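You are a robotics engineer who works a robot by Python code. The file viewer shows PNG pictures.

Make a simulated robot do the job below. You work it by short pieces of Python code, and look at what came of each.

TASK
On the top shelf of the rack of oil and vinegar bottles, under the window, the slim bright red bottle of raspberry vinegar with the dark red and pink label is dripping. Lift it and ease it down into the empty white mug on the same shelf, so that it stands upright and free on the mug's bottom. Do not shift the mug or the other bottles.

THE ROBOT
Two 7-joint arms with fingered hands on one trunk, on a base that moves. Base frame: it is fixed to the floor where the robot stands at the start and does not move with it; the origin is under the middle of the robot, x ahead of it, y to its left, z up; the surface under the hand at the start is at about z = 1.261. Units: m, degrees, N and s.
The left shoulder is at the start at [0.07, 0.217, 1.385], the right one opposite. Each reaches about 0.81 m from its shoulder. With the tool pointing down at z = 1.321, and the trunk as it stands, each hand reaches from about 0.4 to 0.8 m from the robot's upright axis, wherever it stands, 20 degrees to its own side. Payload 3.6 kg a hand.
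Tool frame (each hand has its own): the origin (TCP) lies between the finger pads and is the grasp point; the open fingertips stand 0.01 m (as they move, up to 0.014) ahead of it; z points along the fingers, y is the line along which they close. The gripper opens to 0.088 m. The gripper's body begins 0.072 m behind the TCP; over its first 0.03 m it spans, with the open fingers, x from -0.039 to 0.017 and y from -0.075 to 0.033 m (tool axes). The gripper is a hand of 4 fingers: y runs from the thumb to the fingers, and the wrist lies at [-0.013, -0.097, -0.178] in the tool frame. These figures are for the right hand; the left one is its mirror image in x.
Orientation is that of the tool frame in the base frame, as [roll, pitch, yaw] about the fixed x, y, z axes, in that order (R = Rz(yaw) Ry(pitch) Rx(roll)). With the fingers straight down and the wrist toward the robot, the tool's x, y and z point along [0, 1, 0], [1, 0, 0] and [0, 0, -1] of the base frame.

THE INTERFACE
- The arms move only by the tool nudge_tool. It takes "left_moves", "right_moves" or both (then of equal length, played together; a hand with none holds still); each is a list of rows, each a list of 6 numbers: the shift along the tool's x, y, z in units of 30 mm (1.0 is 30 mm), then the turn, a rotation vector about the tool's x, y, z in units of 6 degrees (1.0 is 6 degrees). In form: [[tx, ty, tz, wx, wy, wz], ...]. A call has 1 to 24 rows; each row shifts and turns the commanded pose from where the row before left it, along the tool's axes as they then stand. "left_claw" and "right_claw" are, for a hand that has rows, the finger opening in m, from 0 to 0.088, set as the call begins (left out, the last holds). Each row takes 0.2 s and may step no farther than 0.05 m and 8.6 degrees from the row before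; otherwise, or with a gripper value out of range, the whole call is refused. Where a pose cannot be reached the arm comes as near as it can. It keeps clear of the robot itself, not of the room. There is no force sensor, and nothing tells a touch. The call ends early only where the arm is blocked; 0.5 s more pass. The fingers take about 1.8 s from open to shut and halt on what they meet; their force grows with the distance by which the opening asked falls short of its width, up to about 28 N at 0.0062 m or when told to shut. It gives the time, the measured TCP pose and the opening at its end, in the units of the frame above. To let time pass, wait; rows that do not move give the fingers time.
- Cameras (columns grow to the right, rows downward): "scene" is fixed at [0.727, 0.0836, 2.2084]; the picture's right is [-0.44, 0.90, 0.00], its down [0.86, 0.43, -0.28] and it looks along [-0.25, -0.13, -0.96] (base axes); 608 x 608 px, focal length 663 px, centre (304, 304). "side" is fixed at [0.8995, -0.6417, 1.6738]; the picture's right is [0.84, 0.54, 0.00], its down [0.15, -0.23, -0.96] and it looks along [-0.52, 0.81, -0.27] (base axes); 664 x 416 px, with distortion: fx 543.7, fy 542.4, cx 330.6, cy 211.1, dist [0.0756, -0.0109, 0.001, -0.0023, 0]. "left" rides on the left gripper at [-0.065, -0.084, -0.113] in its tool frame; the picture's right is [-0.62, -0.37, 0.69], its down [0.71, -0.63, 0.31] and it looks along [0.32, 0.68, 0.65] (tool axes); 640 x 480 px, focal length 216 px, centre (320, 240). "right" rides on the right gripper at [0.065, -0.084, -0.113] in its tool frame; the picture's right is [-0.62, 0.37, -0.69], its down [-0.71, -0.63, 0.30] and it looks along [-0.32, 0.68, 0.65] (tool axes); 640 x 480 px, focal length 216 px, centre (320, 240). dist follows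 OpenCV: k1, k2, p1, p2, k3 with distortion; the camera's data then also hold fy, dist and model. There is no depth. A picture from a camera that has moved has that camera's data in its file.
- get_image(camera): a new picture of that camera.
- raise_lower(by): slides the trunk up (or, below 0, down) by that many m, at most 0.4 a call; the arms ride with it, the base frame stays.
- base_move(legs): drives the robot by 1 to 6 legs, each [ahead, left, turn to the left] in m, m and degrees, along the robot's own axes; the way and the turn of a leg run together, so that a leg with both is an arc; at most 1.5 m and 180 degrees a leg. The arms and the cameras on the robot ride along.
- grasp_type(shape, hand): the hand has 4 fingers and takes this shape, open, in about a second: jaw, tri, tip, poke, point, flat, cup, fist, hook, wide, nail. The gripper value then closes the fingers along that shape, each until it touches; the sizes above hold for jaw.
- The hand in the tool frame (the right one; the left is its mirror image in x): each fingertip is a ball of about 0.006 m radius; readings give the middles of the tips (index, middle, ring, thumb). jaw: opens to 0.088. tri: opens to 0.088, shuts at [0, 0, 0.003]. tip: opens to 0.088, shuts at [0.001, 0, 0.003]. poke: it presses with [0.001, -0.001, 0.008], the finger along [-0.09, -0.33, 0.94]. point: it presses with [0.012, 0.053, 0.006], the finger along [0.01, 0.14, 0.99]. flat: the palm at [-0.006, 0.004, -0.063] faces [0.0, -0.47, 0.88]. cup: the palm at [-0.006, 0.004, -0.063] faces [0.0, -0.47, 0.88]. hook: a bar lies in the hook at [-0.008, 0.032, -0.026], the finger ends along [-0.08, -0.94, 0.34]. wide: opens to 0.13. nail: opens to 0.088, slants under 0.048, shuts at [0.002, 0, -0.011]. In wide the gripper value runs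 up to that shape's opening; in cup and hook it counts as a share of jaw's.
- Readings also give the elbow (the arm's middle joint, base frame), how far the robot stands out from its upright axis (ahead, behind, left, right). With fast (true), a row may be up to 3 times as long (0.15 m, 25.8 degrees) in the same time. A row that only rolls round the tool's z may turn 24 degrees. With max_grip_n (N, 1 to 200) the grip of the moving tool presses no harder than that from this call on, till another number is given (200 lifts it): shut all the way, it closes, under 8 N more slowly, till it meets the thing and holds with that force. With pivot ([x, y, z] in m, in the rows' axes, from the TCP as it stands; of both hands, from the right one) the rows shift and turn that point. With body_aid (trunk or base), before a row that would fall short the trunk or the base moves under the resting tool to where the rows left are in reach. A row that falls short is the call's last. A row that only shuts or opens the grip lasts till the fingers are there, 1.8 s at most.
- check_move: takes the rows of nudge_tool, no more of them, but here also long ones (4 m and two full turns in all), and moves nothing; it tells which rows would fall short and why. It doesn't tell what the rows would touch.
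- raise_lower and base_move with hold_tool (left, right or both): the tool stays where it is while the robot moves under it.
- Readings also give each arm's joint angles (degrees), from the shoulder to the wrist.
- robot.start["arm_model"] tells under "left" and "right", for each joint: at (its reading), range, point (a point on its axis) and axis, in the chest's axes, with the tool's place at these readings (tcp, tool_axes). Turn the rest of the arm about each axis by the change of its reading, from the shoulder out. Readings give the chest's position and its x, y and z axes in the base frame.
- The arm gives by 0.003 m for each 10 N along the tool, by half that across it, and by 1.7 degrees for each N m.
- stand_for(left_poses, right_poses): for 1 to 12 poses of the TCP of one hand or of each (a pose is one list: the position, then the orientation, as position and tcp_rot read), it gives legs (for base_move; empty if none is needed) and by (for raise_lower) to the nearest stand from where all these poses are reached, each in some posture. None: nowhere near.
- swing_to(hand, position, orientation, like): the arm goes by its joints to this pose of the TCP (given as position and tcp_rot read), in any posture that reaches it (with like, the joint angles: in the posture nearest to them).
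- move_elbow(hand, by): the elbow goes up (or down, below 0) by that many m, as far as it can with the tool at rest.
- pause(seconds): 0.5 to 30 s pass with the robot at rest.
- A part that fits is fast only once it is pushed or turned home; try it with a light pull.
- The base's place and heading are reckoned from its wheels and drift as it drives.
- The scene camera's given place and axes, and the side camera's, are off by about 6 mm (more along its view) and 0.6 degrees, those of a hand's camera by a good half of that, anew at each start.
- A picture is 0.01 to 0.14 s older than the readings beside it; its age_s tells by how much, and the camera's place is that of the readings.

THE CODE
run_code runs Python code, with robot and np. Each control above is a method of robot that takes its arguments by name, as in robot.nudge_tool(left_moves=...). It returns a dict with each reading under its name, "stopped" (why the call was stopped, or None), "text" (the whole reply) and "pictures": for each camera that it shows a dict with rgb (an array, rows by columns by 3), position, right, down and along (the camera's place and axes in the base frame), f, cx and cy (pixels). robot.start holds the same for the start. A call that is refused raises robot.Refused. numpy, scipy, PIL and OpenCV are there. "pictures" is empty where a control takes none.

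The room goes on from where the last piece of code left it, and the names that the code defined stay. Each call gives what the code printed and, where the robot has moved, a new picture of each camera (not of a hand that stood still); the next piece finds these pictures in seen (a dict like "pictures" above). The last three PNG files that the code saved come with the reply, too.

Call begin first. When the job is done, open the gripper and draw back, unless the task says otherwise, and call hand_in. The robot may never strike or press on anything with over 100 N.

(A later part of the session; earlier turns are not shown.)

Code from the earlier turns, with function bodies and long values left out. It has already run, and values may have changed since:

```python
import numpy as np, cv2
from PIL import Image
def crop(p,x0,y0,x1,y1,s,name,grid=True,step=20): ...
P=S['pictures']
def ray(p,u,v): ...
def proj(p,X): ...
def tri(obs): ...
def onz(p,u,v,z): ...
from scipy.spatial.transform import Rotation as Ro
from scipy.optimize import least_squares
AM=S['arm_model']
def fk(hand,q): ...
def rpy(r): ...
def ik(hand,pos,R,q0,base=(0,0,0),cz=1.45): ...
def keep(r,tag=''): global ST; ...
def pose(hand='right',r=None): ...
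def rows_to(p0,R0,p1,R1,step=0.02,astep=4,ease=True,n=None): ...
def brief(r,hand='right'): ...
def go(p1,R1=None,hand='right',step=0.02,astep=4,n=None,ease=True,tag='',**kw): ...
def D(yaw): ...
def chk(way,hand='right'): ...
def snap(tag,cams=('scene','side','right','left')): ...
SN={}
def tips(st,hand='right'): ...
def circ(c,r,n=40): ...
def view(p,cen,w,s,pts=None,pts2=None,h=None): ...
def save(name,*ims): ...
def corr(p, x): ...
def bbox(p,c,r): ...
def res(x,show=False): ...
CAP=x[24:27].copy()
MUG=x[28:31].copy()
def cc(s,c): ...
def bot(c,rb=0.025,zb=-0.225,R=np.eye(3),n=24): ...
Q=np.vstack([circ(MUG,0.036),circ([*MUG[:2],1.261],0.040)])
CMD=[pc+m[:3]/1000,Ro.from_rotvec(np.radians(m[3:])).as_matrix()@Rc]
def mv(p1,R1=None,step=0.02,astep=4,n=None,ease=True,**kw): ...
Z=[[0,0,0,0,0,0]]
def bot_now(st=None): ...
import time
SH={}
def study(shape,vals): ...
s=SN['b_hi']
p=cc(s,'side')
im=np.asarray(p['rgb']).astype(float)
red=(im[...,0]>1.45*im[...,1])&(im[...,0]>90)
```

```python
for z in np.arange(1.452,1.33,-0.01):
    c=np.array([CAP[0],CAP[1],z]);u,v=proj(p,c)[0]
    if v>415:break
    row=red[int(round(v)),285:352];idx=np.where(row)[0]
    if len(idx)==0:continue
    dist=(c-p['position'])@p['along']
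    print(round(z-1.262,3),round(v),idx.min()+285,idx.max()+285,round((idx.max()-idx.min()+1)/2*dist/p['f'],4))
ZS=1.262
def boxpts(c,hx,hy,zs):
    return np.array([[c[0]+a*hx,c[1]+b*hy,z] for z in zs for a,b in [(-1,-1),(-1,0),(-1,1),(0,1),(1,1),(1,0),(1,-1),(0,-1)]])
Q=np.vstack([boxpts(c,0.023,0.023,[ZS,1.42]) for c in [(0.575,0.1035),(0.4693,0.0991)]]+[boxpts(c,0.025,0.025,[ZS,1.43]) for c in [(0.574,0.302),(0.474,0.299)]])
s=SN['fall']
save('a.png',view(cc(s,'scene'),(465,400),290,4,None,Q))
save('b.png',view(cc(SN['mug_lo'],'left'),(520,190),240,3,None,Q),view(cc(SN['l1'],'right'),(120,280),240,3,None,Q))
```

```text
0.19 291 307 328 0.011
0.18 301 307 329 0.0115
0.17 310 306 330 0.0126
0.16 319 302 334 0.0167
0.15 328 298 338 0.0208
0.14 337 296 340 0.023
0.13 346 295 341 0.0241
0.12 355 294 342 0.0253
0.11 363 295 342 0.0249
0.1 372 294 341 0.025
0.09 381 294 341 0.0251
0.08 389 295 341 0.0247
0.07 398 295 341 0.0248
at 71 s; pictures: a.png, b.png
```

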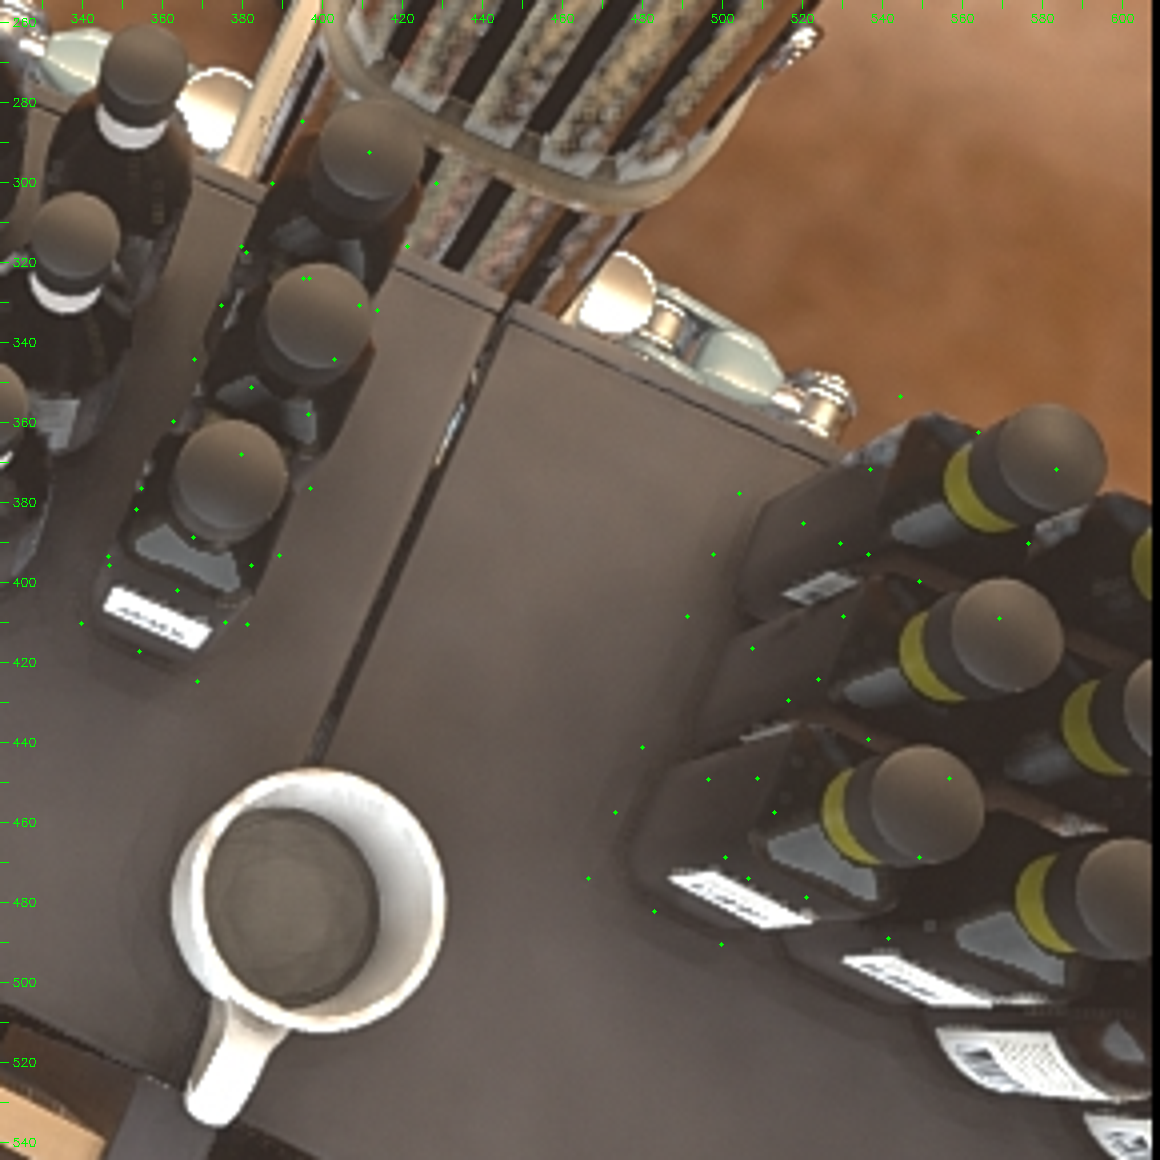

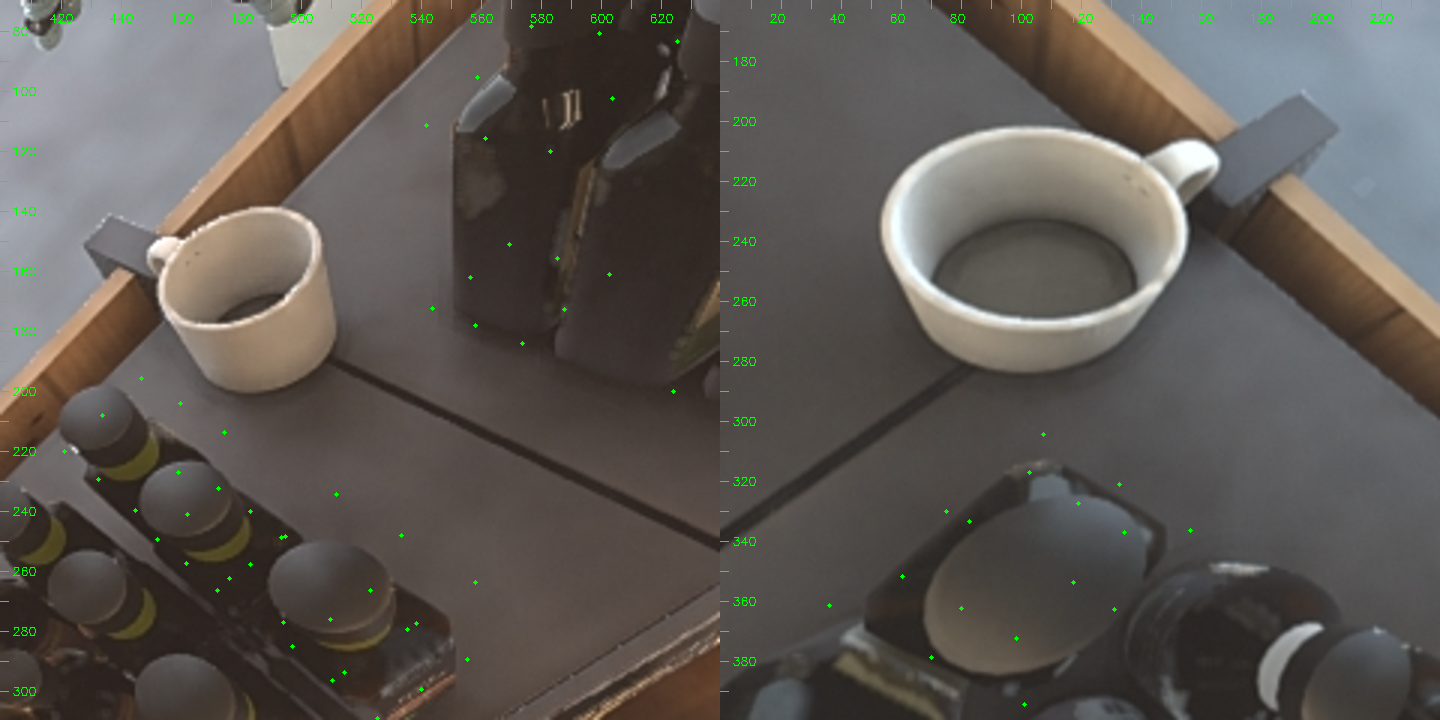

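```python
def hand_sph(hand,w=0.065):
    L=[]
    def seg(a,b,r0,r1,n=4):
        for t in np.linspace(0,1,n):L.append([*(np.array(a)*(1-t)+np.array(b)*t),r0*(1-t)+r1*t])
    ty=w/2+0.006;k=(w-0.025)/0.0565
    for xt,xm,zt,bul in [(0.005,0.010,0.003,0.001),(-0.009,-0.009,0.003,0.005),(-0.023,-0.029,0.0,0.0)]:
        tip=[xt,ty,zt];dip=[xt*.8+xm*.2,0.027+0.02*k+bul*.5,zt-0.009];pip=[(xt+xm)/2,0.033+0.012*k+bul,-0.032];mcp=[xm,0.022,-0.069]
        seg(tip,dip,0.006,0.0075,2);seg(dip,pip,0.0075,0.008,3);seg(pip,mcp,0.008,0.009,4)
    seg([0,-ty,0.002],[0,-0.029-0.014*k,-0.018],0.006,0.008,3);seg([0,-0.029-0.014*k,-0.018],[0,-0.03-0.006*k,-0.046],0.008,0.011,3);seg([0,-0.034,-0.046],[0,-0.03,-0.075],0.011,0.017,3)
    for x in(-0.023,-0.01,0.002):seg([x,0.015,-0.073],[x,-0.05,-0.108],0.016,0.02,5)
    L.append([-0.013,-0.064,-0.134,0.037]);L.append([-0.013,-0.097,-0.178,0.055]);L.append([0.07,-0.093,-0.122,0.023])
    seg([0.02,-0.07,-0.135],[0.07,-0.093,-0.122],0.013,0.013,3)
    L=np.array(L)
    if hand=='left':L[:,0]*=-1
    return L
BOT=[(x,y,0.028,1.486) for y in(-0.308,-0.368,-0.428,-0.488) for x in(0.4787,0.537,0.593)]
BOT+=[(x,y,0.0265,1.478) for y in(-0.1435,-0.086,-0.028,0.03) for x in(0.472,0.53,0.586)]
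BOT+=[(x,0.102,0.027,1.489) for x in(0.4693,0.5208,0.575)]+[(x,y,0.027,1.49) for x in(0.472,0.522,0.572) for y in(0.312,0.365,0.43,0.49)]
BOT=np.array(BOT)
def clear(Sp,mug=True,shelf=True):
    c=Sp[:,:3];r=Sp[:,3];out={}
    rr=np.hypot(c[:,None,0]-BOT[None,:,0],c[:,None,1]-BOT[None,:,1]);z=c[:,2:3]
    def cyl(rr,z,R,top): 
        a=rr-R;b=z-top;return np.where((a<0)&(b<0),np.maximum(a,b),np.hypot(np.maximum(a,0),np.maximum(b,0)))
    d=np.minimum(cyl(rr,z,BOT[None,:,2],1.425),cyl(rr,z,0.0155,BOT[None,:,3]))-r[:,None]
    i,j=np.unravel_index(d.argmin(),d.shape);out['bot']=(round(d.min()*1000),int(i),tuple(BOT[j,:2].round(2).tolist()))
    if shelf:
        a=0.42-c[:,0];b=c[:,2]-ZS;d=np.where((a<0)&(b<0),np.maximum(a,b),np.hypot(np.maximum(a,0),np.maximum(b,0)))-r;out['shelf']=round(d.min()*1000)
    if mug:
        rm=np.hypot(c[:,0]-MUG[0],c[:,1]-MUG[1]);d=np.hypot(np.maximum(np.abs(rm-0.038)-0.002,0),np.maximum(c[:,2]-MUG[2],0))-r;out['mug']=round(d.min()*1000)
    return out
def world(Sp,p,R): return np.c_[p+Sp[:,:3]@R.T,Sp[:,3]]
def arm_sph(hand,q,base,cz):
    _,_,pts=fk(hand,q);Rb=Ro.from_euler('z',base[2],degrees=True).as_matrix();pts=pts@Rb.T+[base[0],base[1],cz]
    sh,el,wr=pts[1],pts[3],pts[5];L=[[*el,0.062]]
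    for t in np.linspace(0,1,8):L.append([*(el*(1-t)+wr*t),0.042]);L.append([*(sh*(1-t)+el*t),0.055])
    return np.array(L),el
def frame(hand,e,rho,th,az=0):
    Rz=Ro.from_euler('z',az,degrees=True).as_matrix();e=np.radians(e);th=np.radians(th)
    a=Rz@np.array([-np.cos(e),0,np.sin(e)]);d=Rz@np.array([-np.sin(e),0,-np.cos(e)])
    d=Ro.from_rotvec(a*np.radians(rho if hand=='left' else -rho)).apply(d)
    z=d*np.cos(th)-a*np.sin(th);x=(a*np.cos(th)+d*np.sin(th))*(-1 if hand=='left' else 1)
    return np.c_[x,np.cross(z,x),z],a
for hand in('left','right'):
  for th in(0,10,20,30):
    for gx,gy,az in[(0.475,-0.209,6),(0.45,-0.22,6),(0.43,-0.222,6),(0.43,-0.23,0)]:
        R,a=frame(hand,0,0,th,az);p=np.array([gx,gy,ZS+0.025])+R[:,2]*0.014
        print(hand,th,gx,gy,clear(world(hand_sph(hand),p,R),mug=False))
for hand in('left','right'):
  for th in(0,10,20):
    for rho in(140,152,160):
        R,a=frame(hand,90,rho,th);p=np.array([*MUG[:2],1.268+0.13])+R[:,2]*0.022
        print(hand,th,rho,clear(world(hand_sph(hand,0.04),p,R)),clear(world(hand_sph(hand,0.075),p,R))['bot'])
```

```text
left 0 0.475 -0.209 {'bot': (-54, 51, (0.47, -0.14)), 'shelf': 2}
left 0 0.45 -0.22 {'bot': (-44, 51, (0.47, -0.14)), 'shelf': 2}
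left 0 0.43 -0.222 {'bot': (-27, 52, (0.47, -0.14)), 'shelf': 2}
left 0 0.43 -0.23 {'bot': (-40, 52, (0.47, -0.14)), 'shelf': 2}
left 10 0.475 -0.209 {'bot': (-52, 51, (0.47, -0.14)), 'shelf': 1}
left 10 0.45 -0.22 {'bot': (-24, 51, (0.47, -0.14)), 'shelf': 1}
left 10 0.43 -0.222 {'bot': (-5, 52, (0.47, -0.14)), 'shelf': 1}
left 10 0.43 -0.23 {'bot': (-14, 52, (0.47, -0.14)), 'shelf': 1}
left 20 0.475 -0.209 {'bot': (-31, 51, (0.47, -0.14)), 'shelf': 1}
left 20 0.45 -0.22 {'bot': (-4, 51, (0.47, -0.14)), 'shelf': 1}
left 20 0.43 -0.222 {'bot': (16, 51, (0.47, -0.14)), 'shelf': 1}
left 20 0.43 -0.23 {'bot': (8, 52, (0.47, -0.14)), 'shelf': 1}
left 30 0.475 -0.209 {'bot': (-12, 40, (0.47, -0.14)), 'shelf': 2}
left 30 0.45 -0.22 {'bot': (9, 27, (0.47, -0.14)), 'shelf': 2}
left 30 0.43 -0.222 {'bot': (16, 19, (0.48, -0.31)), 'shelf': 2}
left 30 0.43 -0.23 {'bot': (9, 19, (0.48, -0.31)), 'shelf': 2}
right 0 0.475 -0.209 {'bot': (-51, 52, (0.48, -0.31)), 'shelf': 2}
right 0 0.45 -0.22 {'bot': (-61, 52, (0.48, -0.31)), 'shelf': 2}
right 0 0.43 -0.222 {'bot': (-43, 52, (0.48, -0.31)), 'shelf': 2}
right 0 0.43 -0.23 {'bot': (-30, 52, (0.48, -0.31)), 'shelf': 2}
right 10 0.475 -0.209 {'bot': (-61, 52, (0.48, -0.31)), 'shelf': 1}
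right 10 0.45 -0.22 {'bot': (-35, 52, (0.48, -0.31)), 'shelf': 1}
right 10 0.43 -0.222 {'bot': (-17, 52, (0.48, -0.31)), 'shelf': 1}
right 10 0.43 -0.23 {'bot': (-8, 52, (0.48, -0.31)), 'shelf': 1}
right 20 0.475 -0.209 {'bot': (-33, 52, (0.48, -0.31)), 'shelf': 1}
right 20 0.45 -0.22 {'bot': (-14, 52, (0.48, -0.31)), 'shelf': 1}
right 20 0.43 -0.222 {'bot': (4, 52, (0.48, -0.31)), 'shelf': 1}
right 20 0.43 -0.23 {'bot': (14, 51, (0.48, -0.31)), 'shelf': 1}
right 30 0.475 -0.209 {'bot': (-17, 52, (0.48, -0.31)), 'shelf': 2}
right 30 0.45 -0.22 {'bot': (-1, 19, (0.47, -0.14)), 'shelf': 2}
right 30 0.43 -0.222 {'bot': (8, 19, (0.47, -0.14)), 'shelf': 2}
right 30 0.43 -0.23 {'bot': (15, 19, (0.47, -0.14)), 'shelf': 2}
left 0 140 {'bot': (19, 52, (0.47, 0.31)), 'shelf': 68, 'mug': 5} (19, 52, (0.47, 0.31))
left 0 152 {'bot': (-11, 52, (0.47, 0.1)), 'shelf': 68, 'mug': 5} (-11, 52, (0.47, 0.1))
left 0 160 {'bot': (-36, 52, (0.47, 0.1)), 'shelf': 68, 'mug': 5} (-36, 52, (0.47, 0.1))
left 10 140 {'bot': (19, 52, (0.47, 0.31)), 'shelf': 95, 'mug': 8} (19, 52, (0.47, 0.31))
left 10 152 {'bot': (-11, 52, (0.47, 0.1)), 'shelf': 95, 'mug': 8} (-11, 52, (0.47, 0.1))
left 10 160 {'bot': (-36, 52, (0.47, 0.1)), 'shelf': 95, 'mug': 8} (-36, 52, (0.47, 0.1))
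left 20 140 {'bot': (23, 53, (0.52, 0.1)), 'shelf': 101, 'mug': 7} (23, 53, (0.52, 0.1))
left 20 152 {'bot': (-11, 52, (0.47, 0.1)), 'shelf': 101, 'mug': 7} (-11, 52, (0.47, 0.1))
left 20 160 {'bot': (-32, 52, (0.47, 0.1)), 'shelf': 101, 'mug': 7} (-32, 52, (0.47, 0.1))
right 0 140 {'bot': (-25, 52, (0.47, 0.1)), 'shelf': 68, 'mug': 5} (-25, 52, (0.47, 0.1))
right 0 152 {'bot': (14, 52, (0.47, 0.1)), 'shelf': 68, 'mug': 5} (14, 52, (0.47, 0.1))
right 0 160 {'bot': (7, 52, (0.47, 0.31)), 'shelf': 68, 'mug': 5} (7, 52, (0.47, 0.31))
right 10 140 {'bot': (-25, 52, (0.47, 0.1)), 'shelf': 95, 'mug': 8} (-25, 52, (0.47, 0.1))
right 10 152 {'bot': (14, 52, (0.47, 0.1)), 'shelf': 95, 'mug': 8} (14, 52, (0.47, 0.1))
right 10 160 {'bot': (7, 52, (0.47, 0.31)), 'shelf': 95, 'mug': 8} (7, 52, (0.47, 0.31))
right 20 140 {'bot': (-18, 52, (0.47, 0.1)), 'shelf': 101, 'mug': 7} (-18, 52, (0.47, 0.1))
right 20 152 {'bot': (15, 37, (0.57, 0.1)), 'shelf': 101, 'mug': 7} (15, 37, (0.57, 0.1))
right 20 160 {'bot': (7, 52, (0.47, 0.31)), 'shelf': 101, 'mug': 7} (7, 52, (0.47, 0.31))
at 71 s; pictures: none, as the robot has not moved
```

```python
TH=20
def gp(g,e,rho,az=0,depth=0.018,th=None):
    R,a=frame('left',e,rho,TH if th is None else th,az);return np.array(g,float)+R[:,2]*depth,R
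WAY=[((0.39,-0.219,1.33),0,0,6),((0.39,-0.219,1.29),0,0,6),((0.43,-0.222,1.29),0,0,6),((0.43,-0.222,1.33),0,0,6),((0.42,-0.224,1.44),35,25,3),((0.44,-0.226,1.53),65,65,0),((0.47,-0.228,1.56),90,110,0),((0.50,-0.228,1.65),90,115,0),((0.58,0.0,1.65),90,130,0),((0.655,0.185,1.65),90,141,0),((0.655,0.185,1.52),90,141,0),((0.655,0.185,1.398),90,141,0)]
def ik2(hand,pos,R,q0,base,cz,w=0.02):
    Rb=Ro.from_euler('z',base[2],degrees=True).as_matrix()
    p=Rb.T@(np.array(pos)-[base[0],base[1],cz]);Rc=Rb.T@R
    rg=np.array(AM[hand]['range'])
    def f(q):
        t,Rr,_=fk(hand,q)
        return np.r_[(t-p)*1000,Ro.from_matrix(Rr@Rc.T).as_rotvec()*300,(q-q0)*w]
    s=least_squares(f,np.clip(q0,rg[:,0]+3.1,rg[:,1]-3.1),bounds=(rg[:,0]+3,rg[:,1]-3),max_nfev=40)
    return s.x,np.linalg.norm(s.fun[:6])
rng=np.random.default_rng(0)
rg=np.array(AM['left']['range'])
base=(0.04,-0.10,0);cz=1.44
p,R=gp(*WAY[2]);sols=[]
for i in range(40):
    q,e=ik2('left',p,R,rng.uniform(rg[:,0],rg[:,1]),base,cz,0.002)
    if e<1: sols.append(q)
for q in sorted(sols,key=lambda q:(np.sign(q[5]),q[2])):
    A,el=arm_sph('left',q,base,cz);print(q.round(0),el.round(2),clear(A,mug=False)['bot'][0])
print(ST['left_joint angles'])
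```

```text
[ 153.   -7. -136.  117.  -31.   -1.  158.] [0.25 0.06 1.67] 30
[ 152.   -6. -135.  117.   25.   -1.  102.] [0.26 0.07 1.67] 30
[ 150.   -4. -134.  117.   72.   -4.   53.] [0.27 0.08 1.67] 30
[ 85.  22. -85. 117.  61. -62.  10.] [0.38 0.19 1.42] 23
[ 82.  21. -83. 117.  60. -64.   9.] [0.38 0.19 1.41] 24
[ 80.  21. -81. 117.  59. -66.   8.] [0.38 0.19 1.4 ] 24
[ 73.  20. -76. 117.  56. -70.   4.] [0.37 0.18 1.37] 28
[ 60.  15. -65. 117.  49. -79.  -3.] [0.35 0.17 1.31] 30
[ 51.  10. -58. 117.  43. -86.  -9.] [0.33 0.14 1.28] 30
[ 50.  10. -58. 117.  42. -87. -10.] [0.33 0.14 1.27] 30
[ 107.   20. -103.  117. -110.   45. -161.] [0.37 0.19 1.51] 30
[  92.   22.  -91.  117. -116.   57. -167.] [0.38 0.19 1.45] 26
[  92.   22.  -91.  117. -116.   57. -167.] [0.38 0.19 1.45] 26
[  87.   22.  -87.  117. -118.   60. -169.] [0.38 0.19 1.43] 23
[  44.    6.  -53.  117. -143.   91.  165.] [0.31 0.12 1.25] 30
[  29.   -8.  -44.  117. -158.  100.  150.] [0.26 0.06 1.21] 30
[-8.6, 133.1, 53.1, 89.9, 118.6, -88.8, 33.2]
at 71 s; pictures: none, as the robot has not moved
```

```python
def dense(WAY,n=3):
    out=[]
    for A,Bq in zip(WAY[:-1],WAY[1:]):
        a=np.r_[A[0],A[1:]];b=np.r_[Bq[0],Bq[1:]]
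        for t in np.linspace(0,1,n,endpoint=False):
            v=a*(1-t)+b*t;out.append((v[:3],*v[3:]))
    out.append(WAY[-1]);return out
def follow(way,q,base,cz,verbose=False):
    mm=999;mc=999;me=0
    for w in way:
        p,R=gp(*w);q,e=ik2('left',p,R,q,base,cz)
        A,el=arm_sph('left',q,base,cz);c=clear(A,mug=False)
        m=np.minimum(q-rg[:,0],rg[:,1]-q).min();mm=min(mm,m);mc=min(mc,c['bot'][0],c['shelf']);me=max(me,e)
        if verbose:print(np.round(w[0],3),np.round(w[1:]),q.round(0),el.round(2),round(e,1),c['bot'][0],c['shelf'],clear(world(hand_sph('left',0.045),p,R)))
    return round(mm),mc,round(me,1)
DW=dense(WAY,2)
t0=time.time()
for bx in(-0.04,0.0):
  for by in(-0.10,-0.2):
    for cz in(1.44,1.36):
      outs=[]
      for q0 in([60,60,-20,100,0,-70,-30],[20,80,20,100,-30,-70,-30],[100,40,-70,100,60,-40,10],[-8,120,50,100,118,-88,33]):
        p,R=gp(*WAY[0]);q,e=ik2('left',p,R,np.array(q0,float),(bx,by,0),cz,0.05)
        outs.append((q.round(0).astype(int).tolist(),follow(DW,q,(bx,by,0),cz)))
      print(bx,by,cz)
      for o in outs:print('   ',o)
print(time.time()-t0)
```

```text
-0.04 -0.1 1.44
    ([51, 3, -48, 110, 43, -92, -18], (3, 18, np.float64(0.0)))
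    ([42, -6, -41, 110, 33, -99, -27], (3, 20, np.float64(0.0)))
    ([94, 22, -86, 110, 74, -58, 3], (29, 20, np.float64(0.0)))
    ([-63, 144, 73, 123, 84, -36, 4], (3, 30, np.float64(151.7)))
-0.04 -0.1 1.36
    ([61, -2, -42, 105, 48, -100, -16], (3, 14, np.float64(0.0)))
    ([50, -17, -33, 105, 30, -111, -29], (3, 15, np.float64(0.0)))
    ([100, 20, -79, 105, 84, -65, -1], (28, 20, np.float64(0.0)))
    ([-63, 144, 84, 118, 95, -45, -2], (3, 27, np.float64(107.9)))
-0.04 -0.2 1.44
    ([47, 22, -41, 122, 56, -92, -21], (14, 17, np.float64(0.0)))
    ([36, 6, -30, 122, 42, -105, -33], (3, 18, np.float64(0.0)))
    ([92, 43, -84, 122, 79, -57, -7], (21, 20, np.float64(0.0)))
    ([-50, 144, 59, 122, 98, -31, -6], (3, 20, np.float64(76.6)))
-0.04 -0.2 1.36
    ([59, 15, -36, 118, 62, -101, -18], (14, 12, np.float64(0.0)))
    ([51, 3, -27, 118, 49, -112, -26], (3, 13, np.float64(0.0)))
    ([97, 40, -75, 118, 90, -66, -9], (23, 20, np.float64(0.0)))
    ([-46, 142, 68, 118, 113, -41, -15], (3, 20, np.float64(31.6)))
0.0 -0.1 1.44
    ([49, 4, -51, 117, 42, -95, -13], (3, 13, np.float64(0.0)))
    ([36, -9, -43, 117, 27, -104, -26], (3, 16, np.float64(0.0)))
    ([96, 23, -87, 117, 71, -59, 11], (26, 20, np.float64(0.0)))
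    ([-63, 144, 75, 128, 80, -38, 12], (3, 26, np.float64(77.5)))
0.0 -0.1 1.36
    ([60, -2, -45, 113, 49, -103, -10], (3, 9, np.float64(0.0)))
    ([54, -9, -41, 113, 41, -109, -16], (3, 10, np.float64(0.0)))
    ([102, 21, -79, 113, 83, -65, 7], (29, 17, np.float64(0.0)))
    ([-63, 144, 87, 124, 92, -48, 5], (3, 23, np.float64(95.8)))
0.0 -0.2 1.44
    ([46, 24, -42, 131, 55, -93, -15], (13, 13, np.float64(0.0)))
    ([33, 7, -32, 131, 42, -107, -27], (3, 13, np.float64(0.0)))
    ([94, 45, -85, 131, 77, -58, 1], (13, 20, np.float64(0.0)))
    ([-46, 143, 58, 131, 92, -31, 5], (3, 20, np.float64(77.1)))
0.0 -0.2 1.36
    ([58, 17, -37, 126, 64, -102, -11], (13, 7, np.float64(0.0)))
    ([51, 7, -31, 126, 54, -112, -17], (3, 8, np.float64(0.0)))
    ([99, 42, -75, 126, 89, -66, -2], (15, 20, np.float64(0.0)))
    ([-41, 140, 67, 126, 111, -40, -8], (3, 20, np.float64(17.5)))
31.61071276664734
at 71 s; pictures: none, as the robot has not moved
```

```python
base=(-0.04,-0.13,0);cz=1.443
p,R=gp(*WAY[0]);q,e=ik2('left',p,R,np.array([100,40,-70,100,60,-40,10.]),base,cz,0.05)
print(follow(DW,q,base,cz,True))
```

```text
[ 0.39  -0.219  1.33 ] [0. 0. 6.] [ 94.  28. -86. 114.  74. -57.   1.] [0.29 0.19 1.46] 0.0 78 177 {'bot': (47, 19, (0.48, -0.31)), 'shelf': 47, 'mug': 370}
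[ 0.39  -0.219  1.31 ] [0. 0. 6.] [ 92.  28. -88. 115.  72. -56.   2.] [0.29 0.19 1.45] 0.0 74 170 {'bot': (47, 19, (0.48, -0.31)), 'shelf': 27, 'mug': 365}
[ 0.39  -0.219  1.29 ] [0. 0. 6.] [ 90.  28. -90. 115.  69. -54.   3.] [0.29 0.19 1.44] 0.0 69 158 {'bot': (47, 19, (0.48, -0.31)), 'shelf': 10, 'mug': 360}
[ 0.41 -0.22  1.29] [0. 0. 6.] [ 90.  27. -90. 110.  71. -53.  -1.] [0.29 0.19 1.44] 0.0 49 151 {'bot': (33, 21, (0.48, -0.31)), 'shelf': 2, 'mug': 347}
[ 0.43  -0.222  1.29 ] [0. 0. 6.] [ 90.  26. -89. 106.  73. -52.  -5.] [0.29 0.18 1.44] 0.0 30 145 {'bot': (15, 51, (0.47, -0.14)), 'shelf': 1, 'mug': 335}
[ 0.43  -0.222  1.31 ] [0. 0. 6.] [ 91.  26. -88. 106.  75. -54.  -6.] [0.29 0.18 1.45] 0.0 38 165 {'bot': (15, 51, (0.47, -0.14)), 'shelf': 21, 'mug': 340}
[ 0.43  -0.222  1.33 ] [0. 0. 6.] [ 93.  26. -86. 105.  78. -56.  -6.] [0.29 0.18 1.46] 0.0 38 172 {'bot': (17, 40, (0.47, -0.14)), 'shelf': 41, 'mug': 346}
[ 0.425 -0.223  1.385] [18. 12.  4.] [ 88.  28. -75. 100.  97. -56. -12.] [0.29 0.19 1.44] 0.0 20 160 {'bot': (0, 51, (0.47, -0.14)), 'shelf': 92, 'mug': 314}
[ 0.42  -0.224  1.44 ] [35. 25.  3.] [ 85.  28. -67.  96. 110. -55.  -6.] [0.29 0.2  1.43] 0.0 26 153 {'bot': (2, 39, (0.47, -0.14)), 'shelf': 145, 'mug': 298}
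[ 0.43  -0.225  1.485] [50. 45.  2.] [ 82.  32. -64. 100. 112. -42.  12.] [0.28 0.21 1.42] 0.0 29 152 {'bot': (16, 39, (0.47, -0.14)), 'shelf': 191, 'mug': 285}
[ 0.44  -0.226  1.53 ] [65. 65.  0.] [ 87.  36. -68. 106.  96. -29.  51.] [0.27 0.23 1.44] 0.0 57 173 {'bot': (43, 39, (0.47, -0.14)), 'shelf': 242, 'mug': 309}
[ 0.455 -0.227  1.545] [78. 88.  0.] [ 80.  30. -58. 113.  51. -46. 103.] [0.28 0.21 1.41] 0.0 87 144 {'bot': (51, 37, (0.47, -0.14)), 'shelf': 256, 'mug': 354}
[ 0.47  -0.228  1.56 ] [ 90. 110.   0.] [ 87.  21. -59. 110.  38. -73. 129.] [0.3  0.16 1.44] 0.0 94 155 {'bot': (62, 25, (0.47, -0.14)), 'shelf': 264, 'mug': 397}
[ 0.485 -0.228  1.605] [ 90. 112.   0.] [ 92.  17. -57. 102.  41. -75. 127.] [0.3  0.15 1.47] 0.0 92 178 {'bot': (106, 22, (0.53, -0.14)), 'shelf': 309, 'mug': 416}
[ 0.5   -0.228  1.65 ] [ 90. 115.   0.] [ 98.  13. -55.  93.  43. -76. 124.] [0.3  0.13 1.5 ] 0.0 94 204 {'bot': (147, 18, (0.54, -0.31)), 'shelf': 354, 'mug': 438}
[ 0.54  -0.114  1.65 ] [ 90. 122.   0.] [ 95.  27. -51.  97.  46. -76. 119.] [0.28 0.19 1.48] 0.0 113 197 {'bot': (139, 18, (0.59, -0.09)), 'shelf': 354, 'mug': 354}
[0.58 0.   1.65] [ 90. 130.   0.] [ 92.  38. -48.  94.  48. -73. 112.] [0.26 0.24 1.47] 0.0 116 201 {'bot': (139, 19, (0.59, 0.03)), 'shelf': 354, 'mug': 290}
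[0.617 0.092 1.65 ] [ 90. 136.   0.] [ 91.  43. -46.  85.  50. -68. 104.] [0.25 0.26 1.47] 0.0 124 208 {'bot': (138, 19, (0.57, 0.1)), 'shelf': 354, 'mug': 262}
[0.655 0.185 1.65 ] [ 90. 141.   0.] [ 93.  44. -46.  71.  51. -63.  94.] [0.24 0.27 1.47] 0.0 113 215 {'bot': (158, 36, (0.57, 0.31)), 'shelf': 354, 'mug': 260}
[0.655 0.185 1.585] [ 90. 141.   0.] [ 83.  51. -46.  81.  50. -57. 100.] [0.22 0.29 1.44] 0.0 83 203 {'bot': (103, 36, (0.57, 0.31)), 'shelf': 289, 'mug': 195}
[0.655 0.185 1.52 ] [ 90. 141.   0.] [ 74.  55. -47.  87.  46. -51. 106.] [0.2  0.3  1.41] 0.0 55 196 {'bot': (60, 52, (0.47, 0.31)), 'shelf': 224, 'mug': 130}
[0.655 0.185 1.459] [ 90. 141.   0.] [ 65.  58. -48.  91.  41. -44. 112.] [0.19 0.31 1.39] 0.0 41 163 {'bot': (35, 52, (0.47, 0.31)), 'shelf': 163, 'mug': 69}
[0.655 0.185 1.398] [ 90 141   0] [ 58.  59. -48.  92.  34. -38. 119.] [0.18 0.31 1.37] 0.0 30 121 {'bot': (23, 53, (0.52, 0.1)), 'shelf': 102, 'mug': 8}
(29, 20, np.float64(0.0))
at 71 s; pictures: none, as the robot has not moved
```

```python
r=mv((0.56,-0.14,1.62),D(85))
r=mv((0.44,-0.22,1.62),D(80))
r=keep(robot.base_move(legs=[[-0.33,0,0]]));print(r['text'])
```

```text
t 73.0 stopped None [0.5607, -0.1406, 1.6209] [179.8, 0.1, 85.0] grip 0.0855 q [130.1, 52.6, -82.1, 77.4, -93.4, 101.7, -151.6] chest [0.0438, 0.1682, 1.4441]
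   err mm [ 0.7 -0.6  0.9]
t 75.5 stopped None [0.4406, -0.2209, 1.6213] [179.9, -0.2, 80.2] grip 0.0855 q [135.8, 72.5, -76.3, 94.0, -91.4, 114.3, -151.6] chest [0.0437, 0.168, 1.4441]
   err mm [ 0.6 -0.9  1.3]
time_s: 80.9
left_position: [0.1518, 0.4037, 1.6454]
left_tcp_rot: [-180.0, 0.1, 89.8]
left_grip_width: 0.0876
left_shape: jaw
left_fingertips: [[-0.0044, 0.0488, 0.0021], [0.0086, 0.0508, 0.0026], [0.0229, 0.0501, 0.0001], [-0.0001, -0.0505, 0.0007]]
left_joint angles: [-8.6, 133.1, 53.1, 90.0, 118.6, -88.9, 33.2]
left_elbow: [-0.1682, 0.5714, 1.6495]
right_position: [0.1052, -0.2215, 1.6208]
right_tcp_rot: [180.0, -0.2, 79.6]
right_grip_width: 0.0855
right_shape: jaw
right_fingertips: [[0.005, 0.049, 0.0018], [-0.0094, 0.0498, 0.0029], [-0.0233, 0.0499, 0.0008], [0.0003, -0.0503, 0.0011]]
right_joint angles: [135.8, 72.4, -76.2, 93.9, -91.4, 114.4, -151.6]
right_elbow: [-0.1465, -0.3038, 1.5278]
trunk travel left (down, up): [-0.934, 0.006]
robot x, y, heading: [-0.29, 0.1695, -0.5]
stands out: [0.502, 0.318, 0.481, 0.536]
chest position: [-0.2874, 0.1685, 1.4437]
chest axes: [[1.0, -0.0052, -0.0004], [0.0052, 1.0, -0.0002], [0.0004, 0.0002, 1.0]]
at 81 s; pictures: scene, right, left, side
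```

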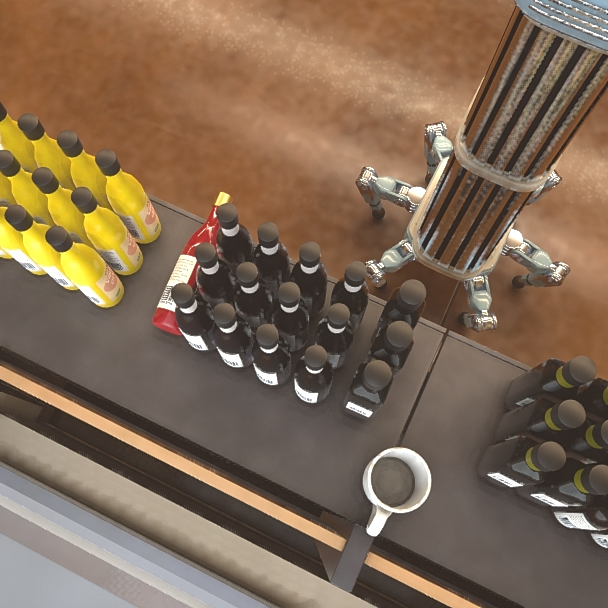

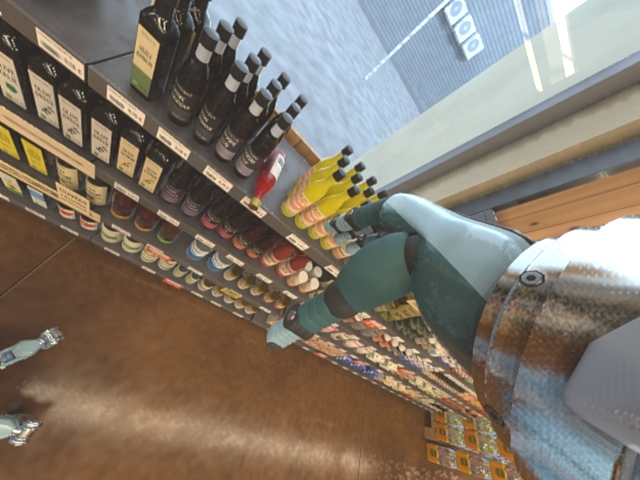

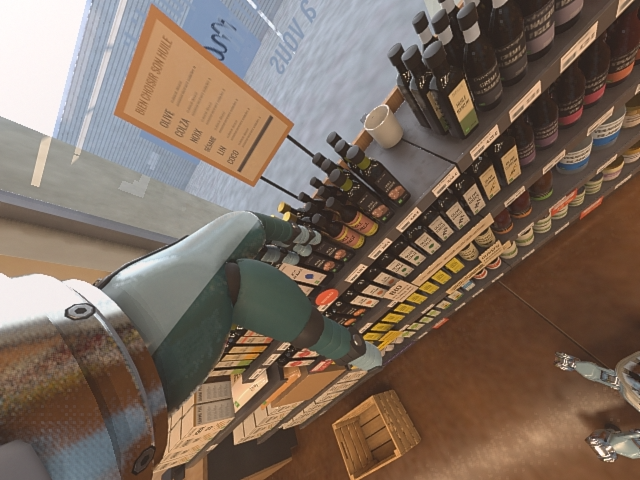

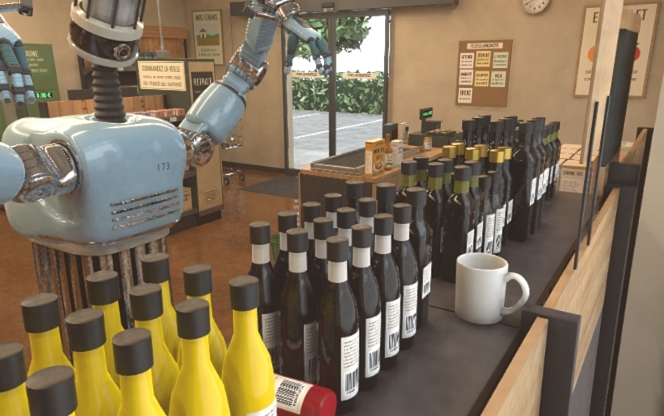

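```python
def eul(R): return [float(v) for v in Ro.from_matrix(R).as_euler('xyz',degrees=True)]
b=(-0.2874,0.1685,-0.3);_,R=gp((0,0,0),0,0,6)
p=np.array([0.112,0.10,1.46])
q,e=ik2('left',p,R,np.array([112,30,-82,110,90,-60,0.]),b,1.4437,0.05);print(q.round(0),e,arm_sph('left',q,b,1.4437)[1])
try:
    r=keep(robot.swing_to(hand='left',position=[float(v) for v in p],orientation=eul(R),like=[float(v) for v in q]));print(r['text'])
except robot.Refused as ex: print('refused',ex)
```

```text
[113.  31. -79. 113.  98. -66.  -1.] 0.0073082450590906635 [0.01375791 0.50225494 1.54920408]
time_s: 85.8
left_position: [0.1123, 0.0991, 1.4609]
left_tcp_rot: [180.0, -20.0, 6.1]
left_grip_width: 0.0876
left_shape: jaw
left_fingertips: [[-0.0044, 0.0488, 0.0021], [0.0086, 0.0508, 0.0026], [0.0229, 0.0501, 0.0001], [-0.0001, -0.0505, 0.0007]]
left_joint angles: [109.7, 30.3, -75.5, 113.1, 95.8, -68.4, -0.6]
left_elbow: [0.0207, 0.4998, 1.5341]
right_position: [0.1059, -0.223, 1.621]
right_tcp_rot: [180.0, -0.2, 79.6]
right_grip_width: 0.0855
right_shape: jaw
right_fingertips: [[0.005, 0.049, 0.0018], [-0.0094, 0.0498, 0.0029], [-0.0233, 0.0499, 0.0008], [0.0003, -0.0503, 0.0011]]
right_joint angles: [136.1, 72.5, -76.6, 94.1, -91.3, 114.2, -151.6]
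right_elbow: [-0.1475, -0.3068, 1.5263]
trunk travel left (down, up): [-0.934, 0.006]
robot x, y, heading: [-0.2902, 0.1694, -0.5]
stands out: [0.458, 0.318, 0.398, 0.536]
chest position: [-0.2888, 0.1684, 1.4448]
chest axes: [[1.0, -0.0053, 0.0], [0.0053, 1.0, -0.0002], [0.0, 0.0002, 1.0]]
at 86 s; pictures: scene, left, side
```

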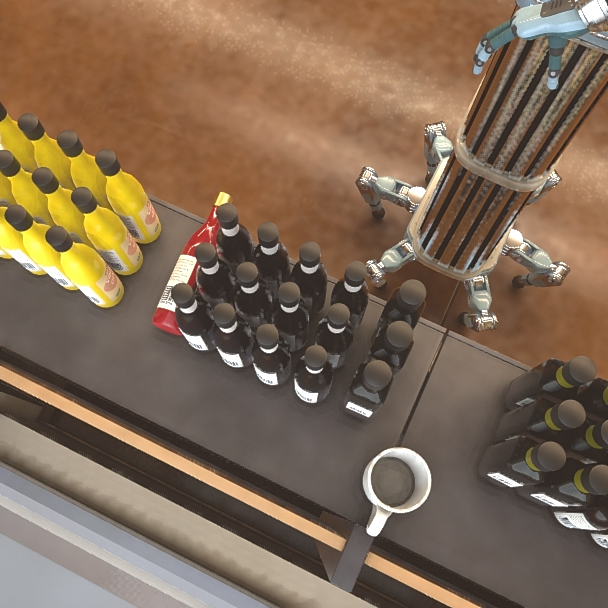

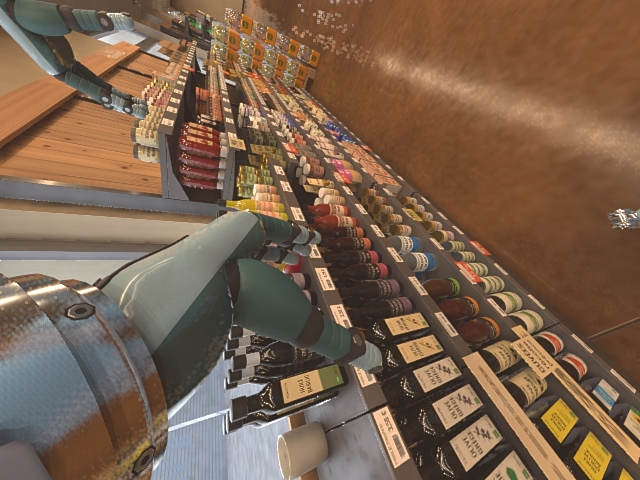

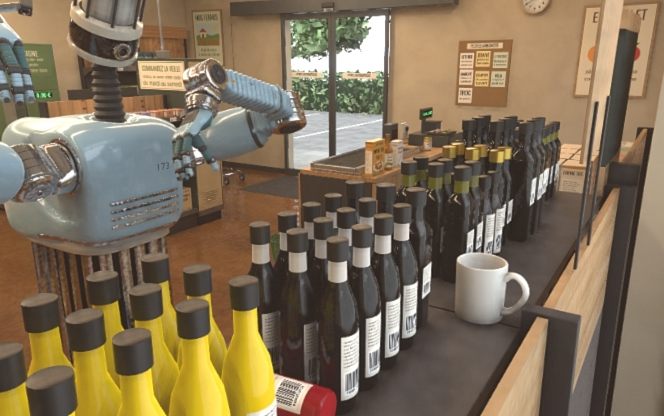

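```python
def onx(p,u,v,x):
    o,d=ray(p,u,v);return (o+d*(x-o[0])/d[0]).round(3)
print(onx(seen['left'],168,198,0.42),onx(seen['left'],232,196,0.42))
assert onx(seen['left'],168,198,0.42)[1]<-0.7
r=keep(robot.base_move(legs=[[0.0,-0.30,0.3],[0.245,0,0]]));print(r['text'])
r=keep(robot.pause(seconds=1.5));brief(r,'left')
s=snap('n0')
```

```text
[ 0.42  -0.392  1.608] [ 0.42  -0.441  1.447]
Traceback (most recent call last):
  File "code30", line 5, in <module>
    assert onx(seen['left'],168,198,0.42)[1]<-0.7
           ^^^^^^^^^^^^^^^^^^^^^^^^^^^^^^^^^^^^^^
AssertionError
at 86 s; pictures: none, as the robot has not moved
```

```python
save('a.png',view(seen['left'],(215,140),200,5))
save('b.png',view(SN['fall']['right'],(420,360),160,4),view(SN['b_hi']['right'],(440,380),160,4))
save('c.png',view(P['right'],(450,410),160,4),view(SN['b_lo']['right'],(460,400),160,4))
```

```text
at 86 s; pictures: a.png, b.png, c.png
```

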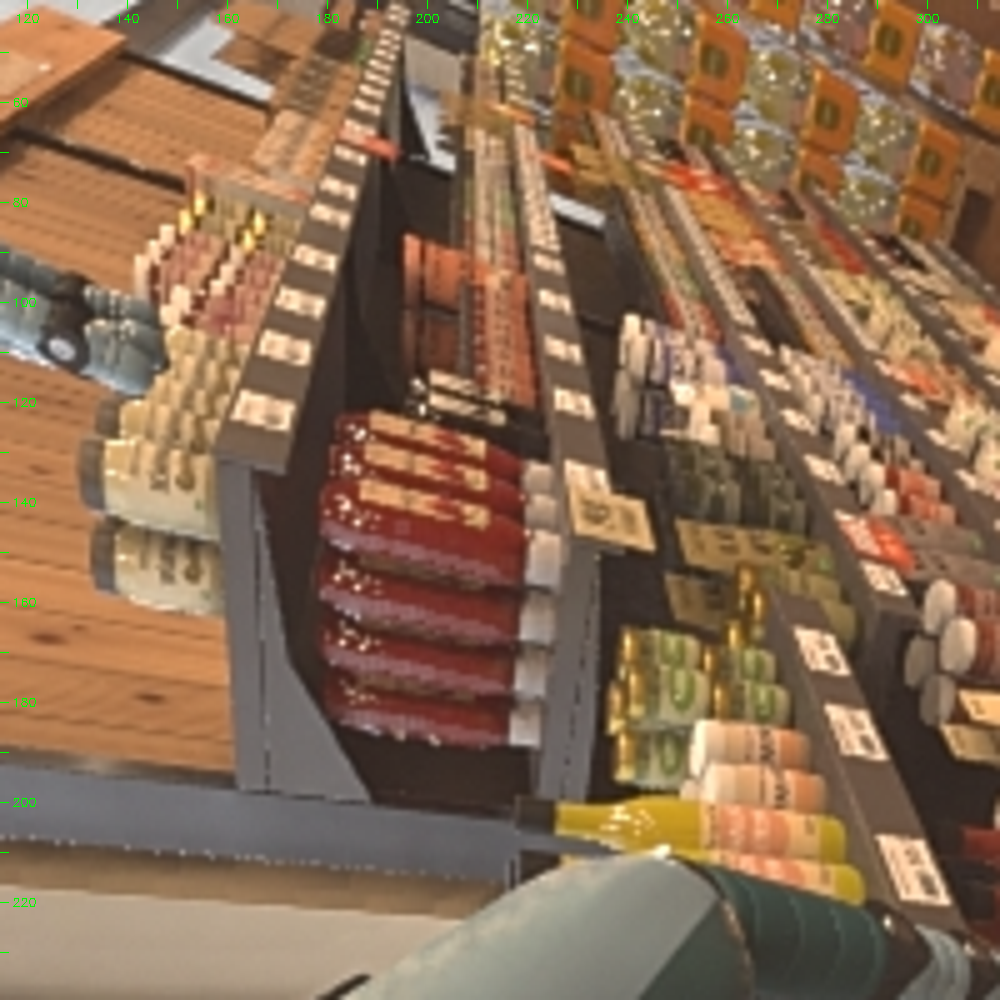

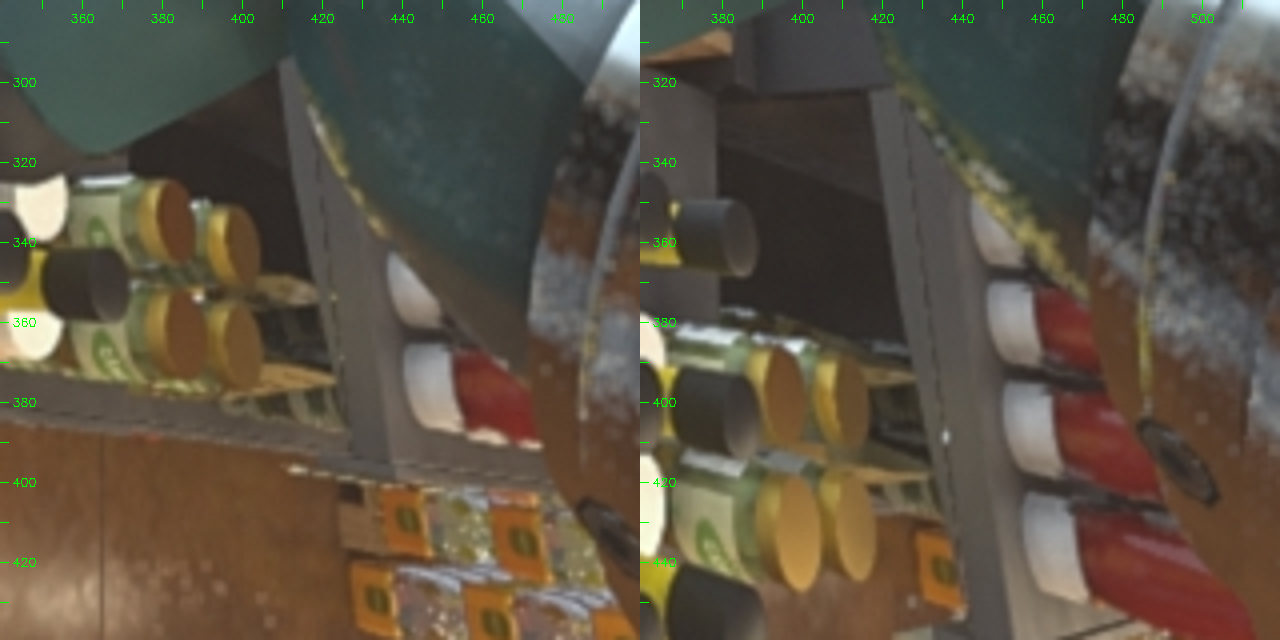

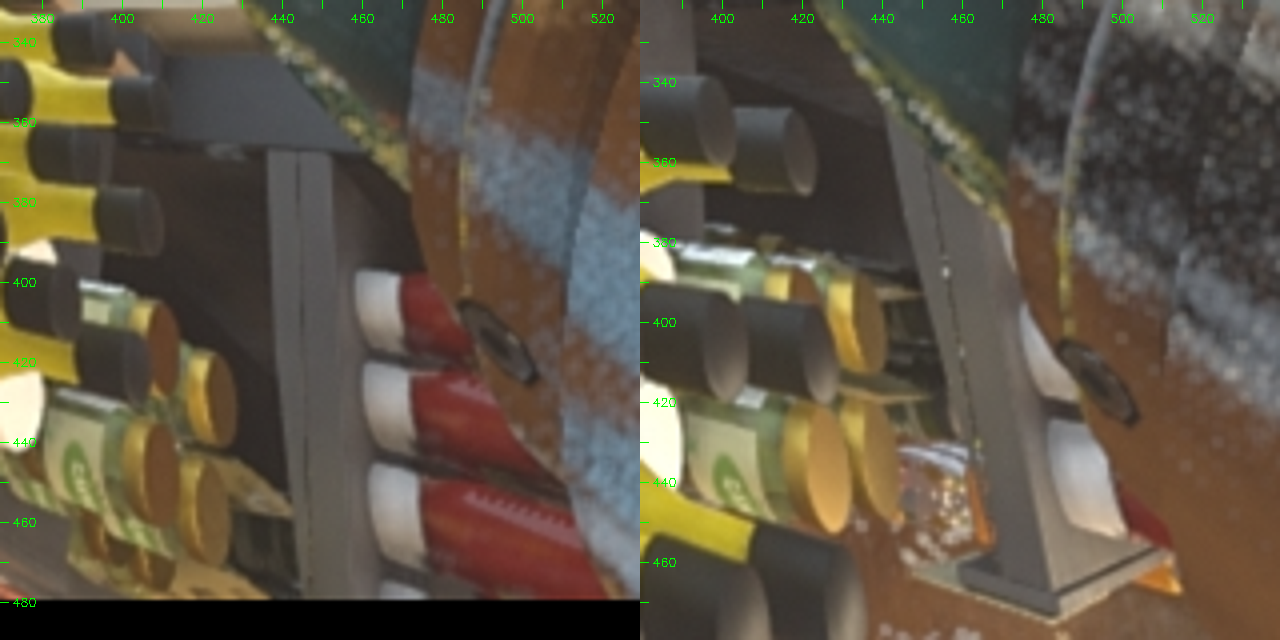

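```python
c,e=tri([(seen['left'],226,150),(cc(SN['fall'],'right'),438,398),(cc(SN['b_lo'],'right'),484,473)]);print(c,e,onx(seen['left'],158,131,0.42))
assert c[1]<-0.68
r=keep(robot.base_move(legs=[[0.0,-0.30,0.3],[0.245,0,0]]));print(r['text'])
r=keep(robot.pause(seconds=1.5));brief(r,'left')
s=snap('n0')
```

```text
[ 0.4335 -0.7999  1.4478] [0.0047, 0.0042, 0.0008] [ 0.42  -0.789  1.674]
time_s: 94.0
left_position: [0.3545, -0.1939, 1.4598]
left_tcp_rot: [179.9, -19.9, 6.5]
left_grip_width: 0.0876
left_shape: jaw
left_fingertips: [[-0.0044, 0.0488, 0.0021], [0.0086, 0.0508, 0.0026], [0.0229, 0.0501, 0.0001], [-0.0001, -0.0505, 0.0007]]
left_joint angles: [109.6, 30.4, -75.4, 113.2, 95.8, -68.5, -0.6]
left_elbow: [0.2617, 0.2044, 1.5368]
right_position: [0.3481, -0.5168, 1.6213]
right_tcp_rot: [179.9, -0.1, 80.0]
right_grip_width: 0.0855
right_shape: jaw
right_fingertips: [[0.005, 0.049, 0.0018], [-0.0094, 0.0498, 0.0029], [-0.0233, 0.0499, 0.0008], [0.0003, -0.0503, 0.0011]]
right_joint angles: [136.0, 72.5, -76.6, 94.1, -91.3, 114.2, -151.6]
right_elbow: [0.0943, -0.6021, 1.5289]
trunk travel left (down, up): [-0.935, 0.005]
robot x, y, heading: [-0.0454, -0.1262, -0.1]
stands out: [0.457, 0.328, 0.399, 0.536]
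chest position: [-0.0482, -0.129, 1.4438]
chest axes: [[1.0, -0.0013, 0.0005], [0.0013, 1.0, -0.0005], [-0.0004, 0.0005, 1.0]]
t 95.5 stopped None [0.3548, -0.1943, 1.4597] [179.9, -19.9, 6.5] grip 0.0876 q [109.6, 30.4, -75.4, 113.2, 95.8, -68.5, -0.6] chest [-0.0479, -0.1294, 1.4438]
at 96 s; pictures: scene, right, left, side
```

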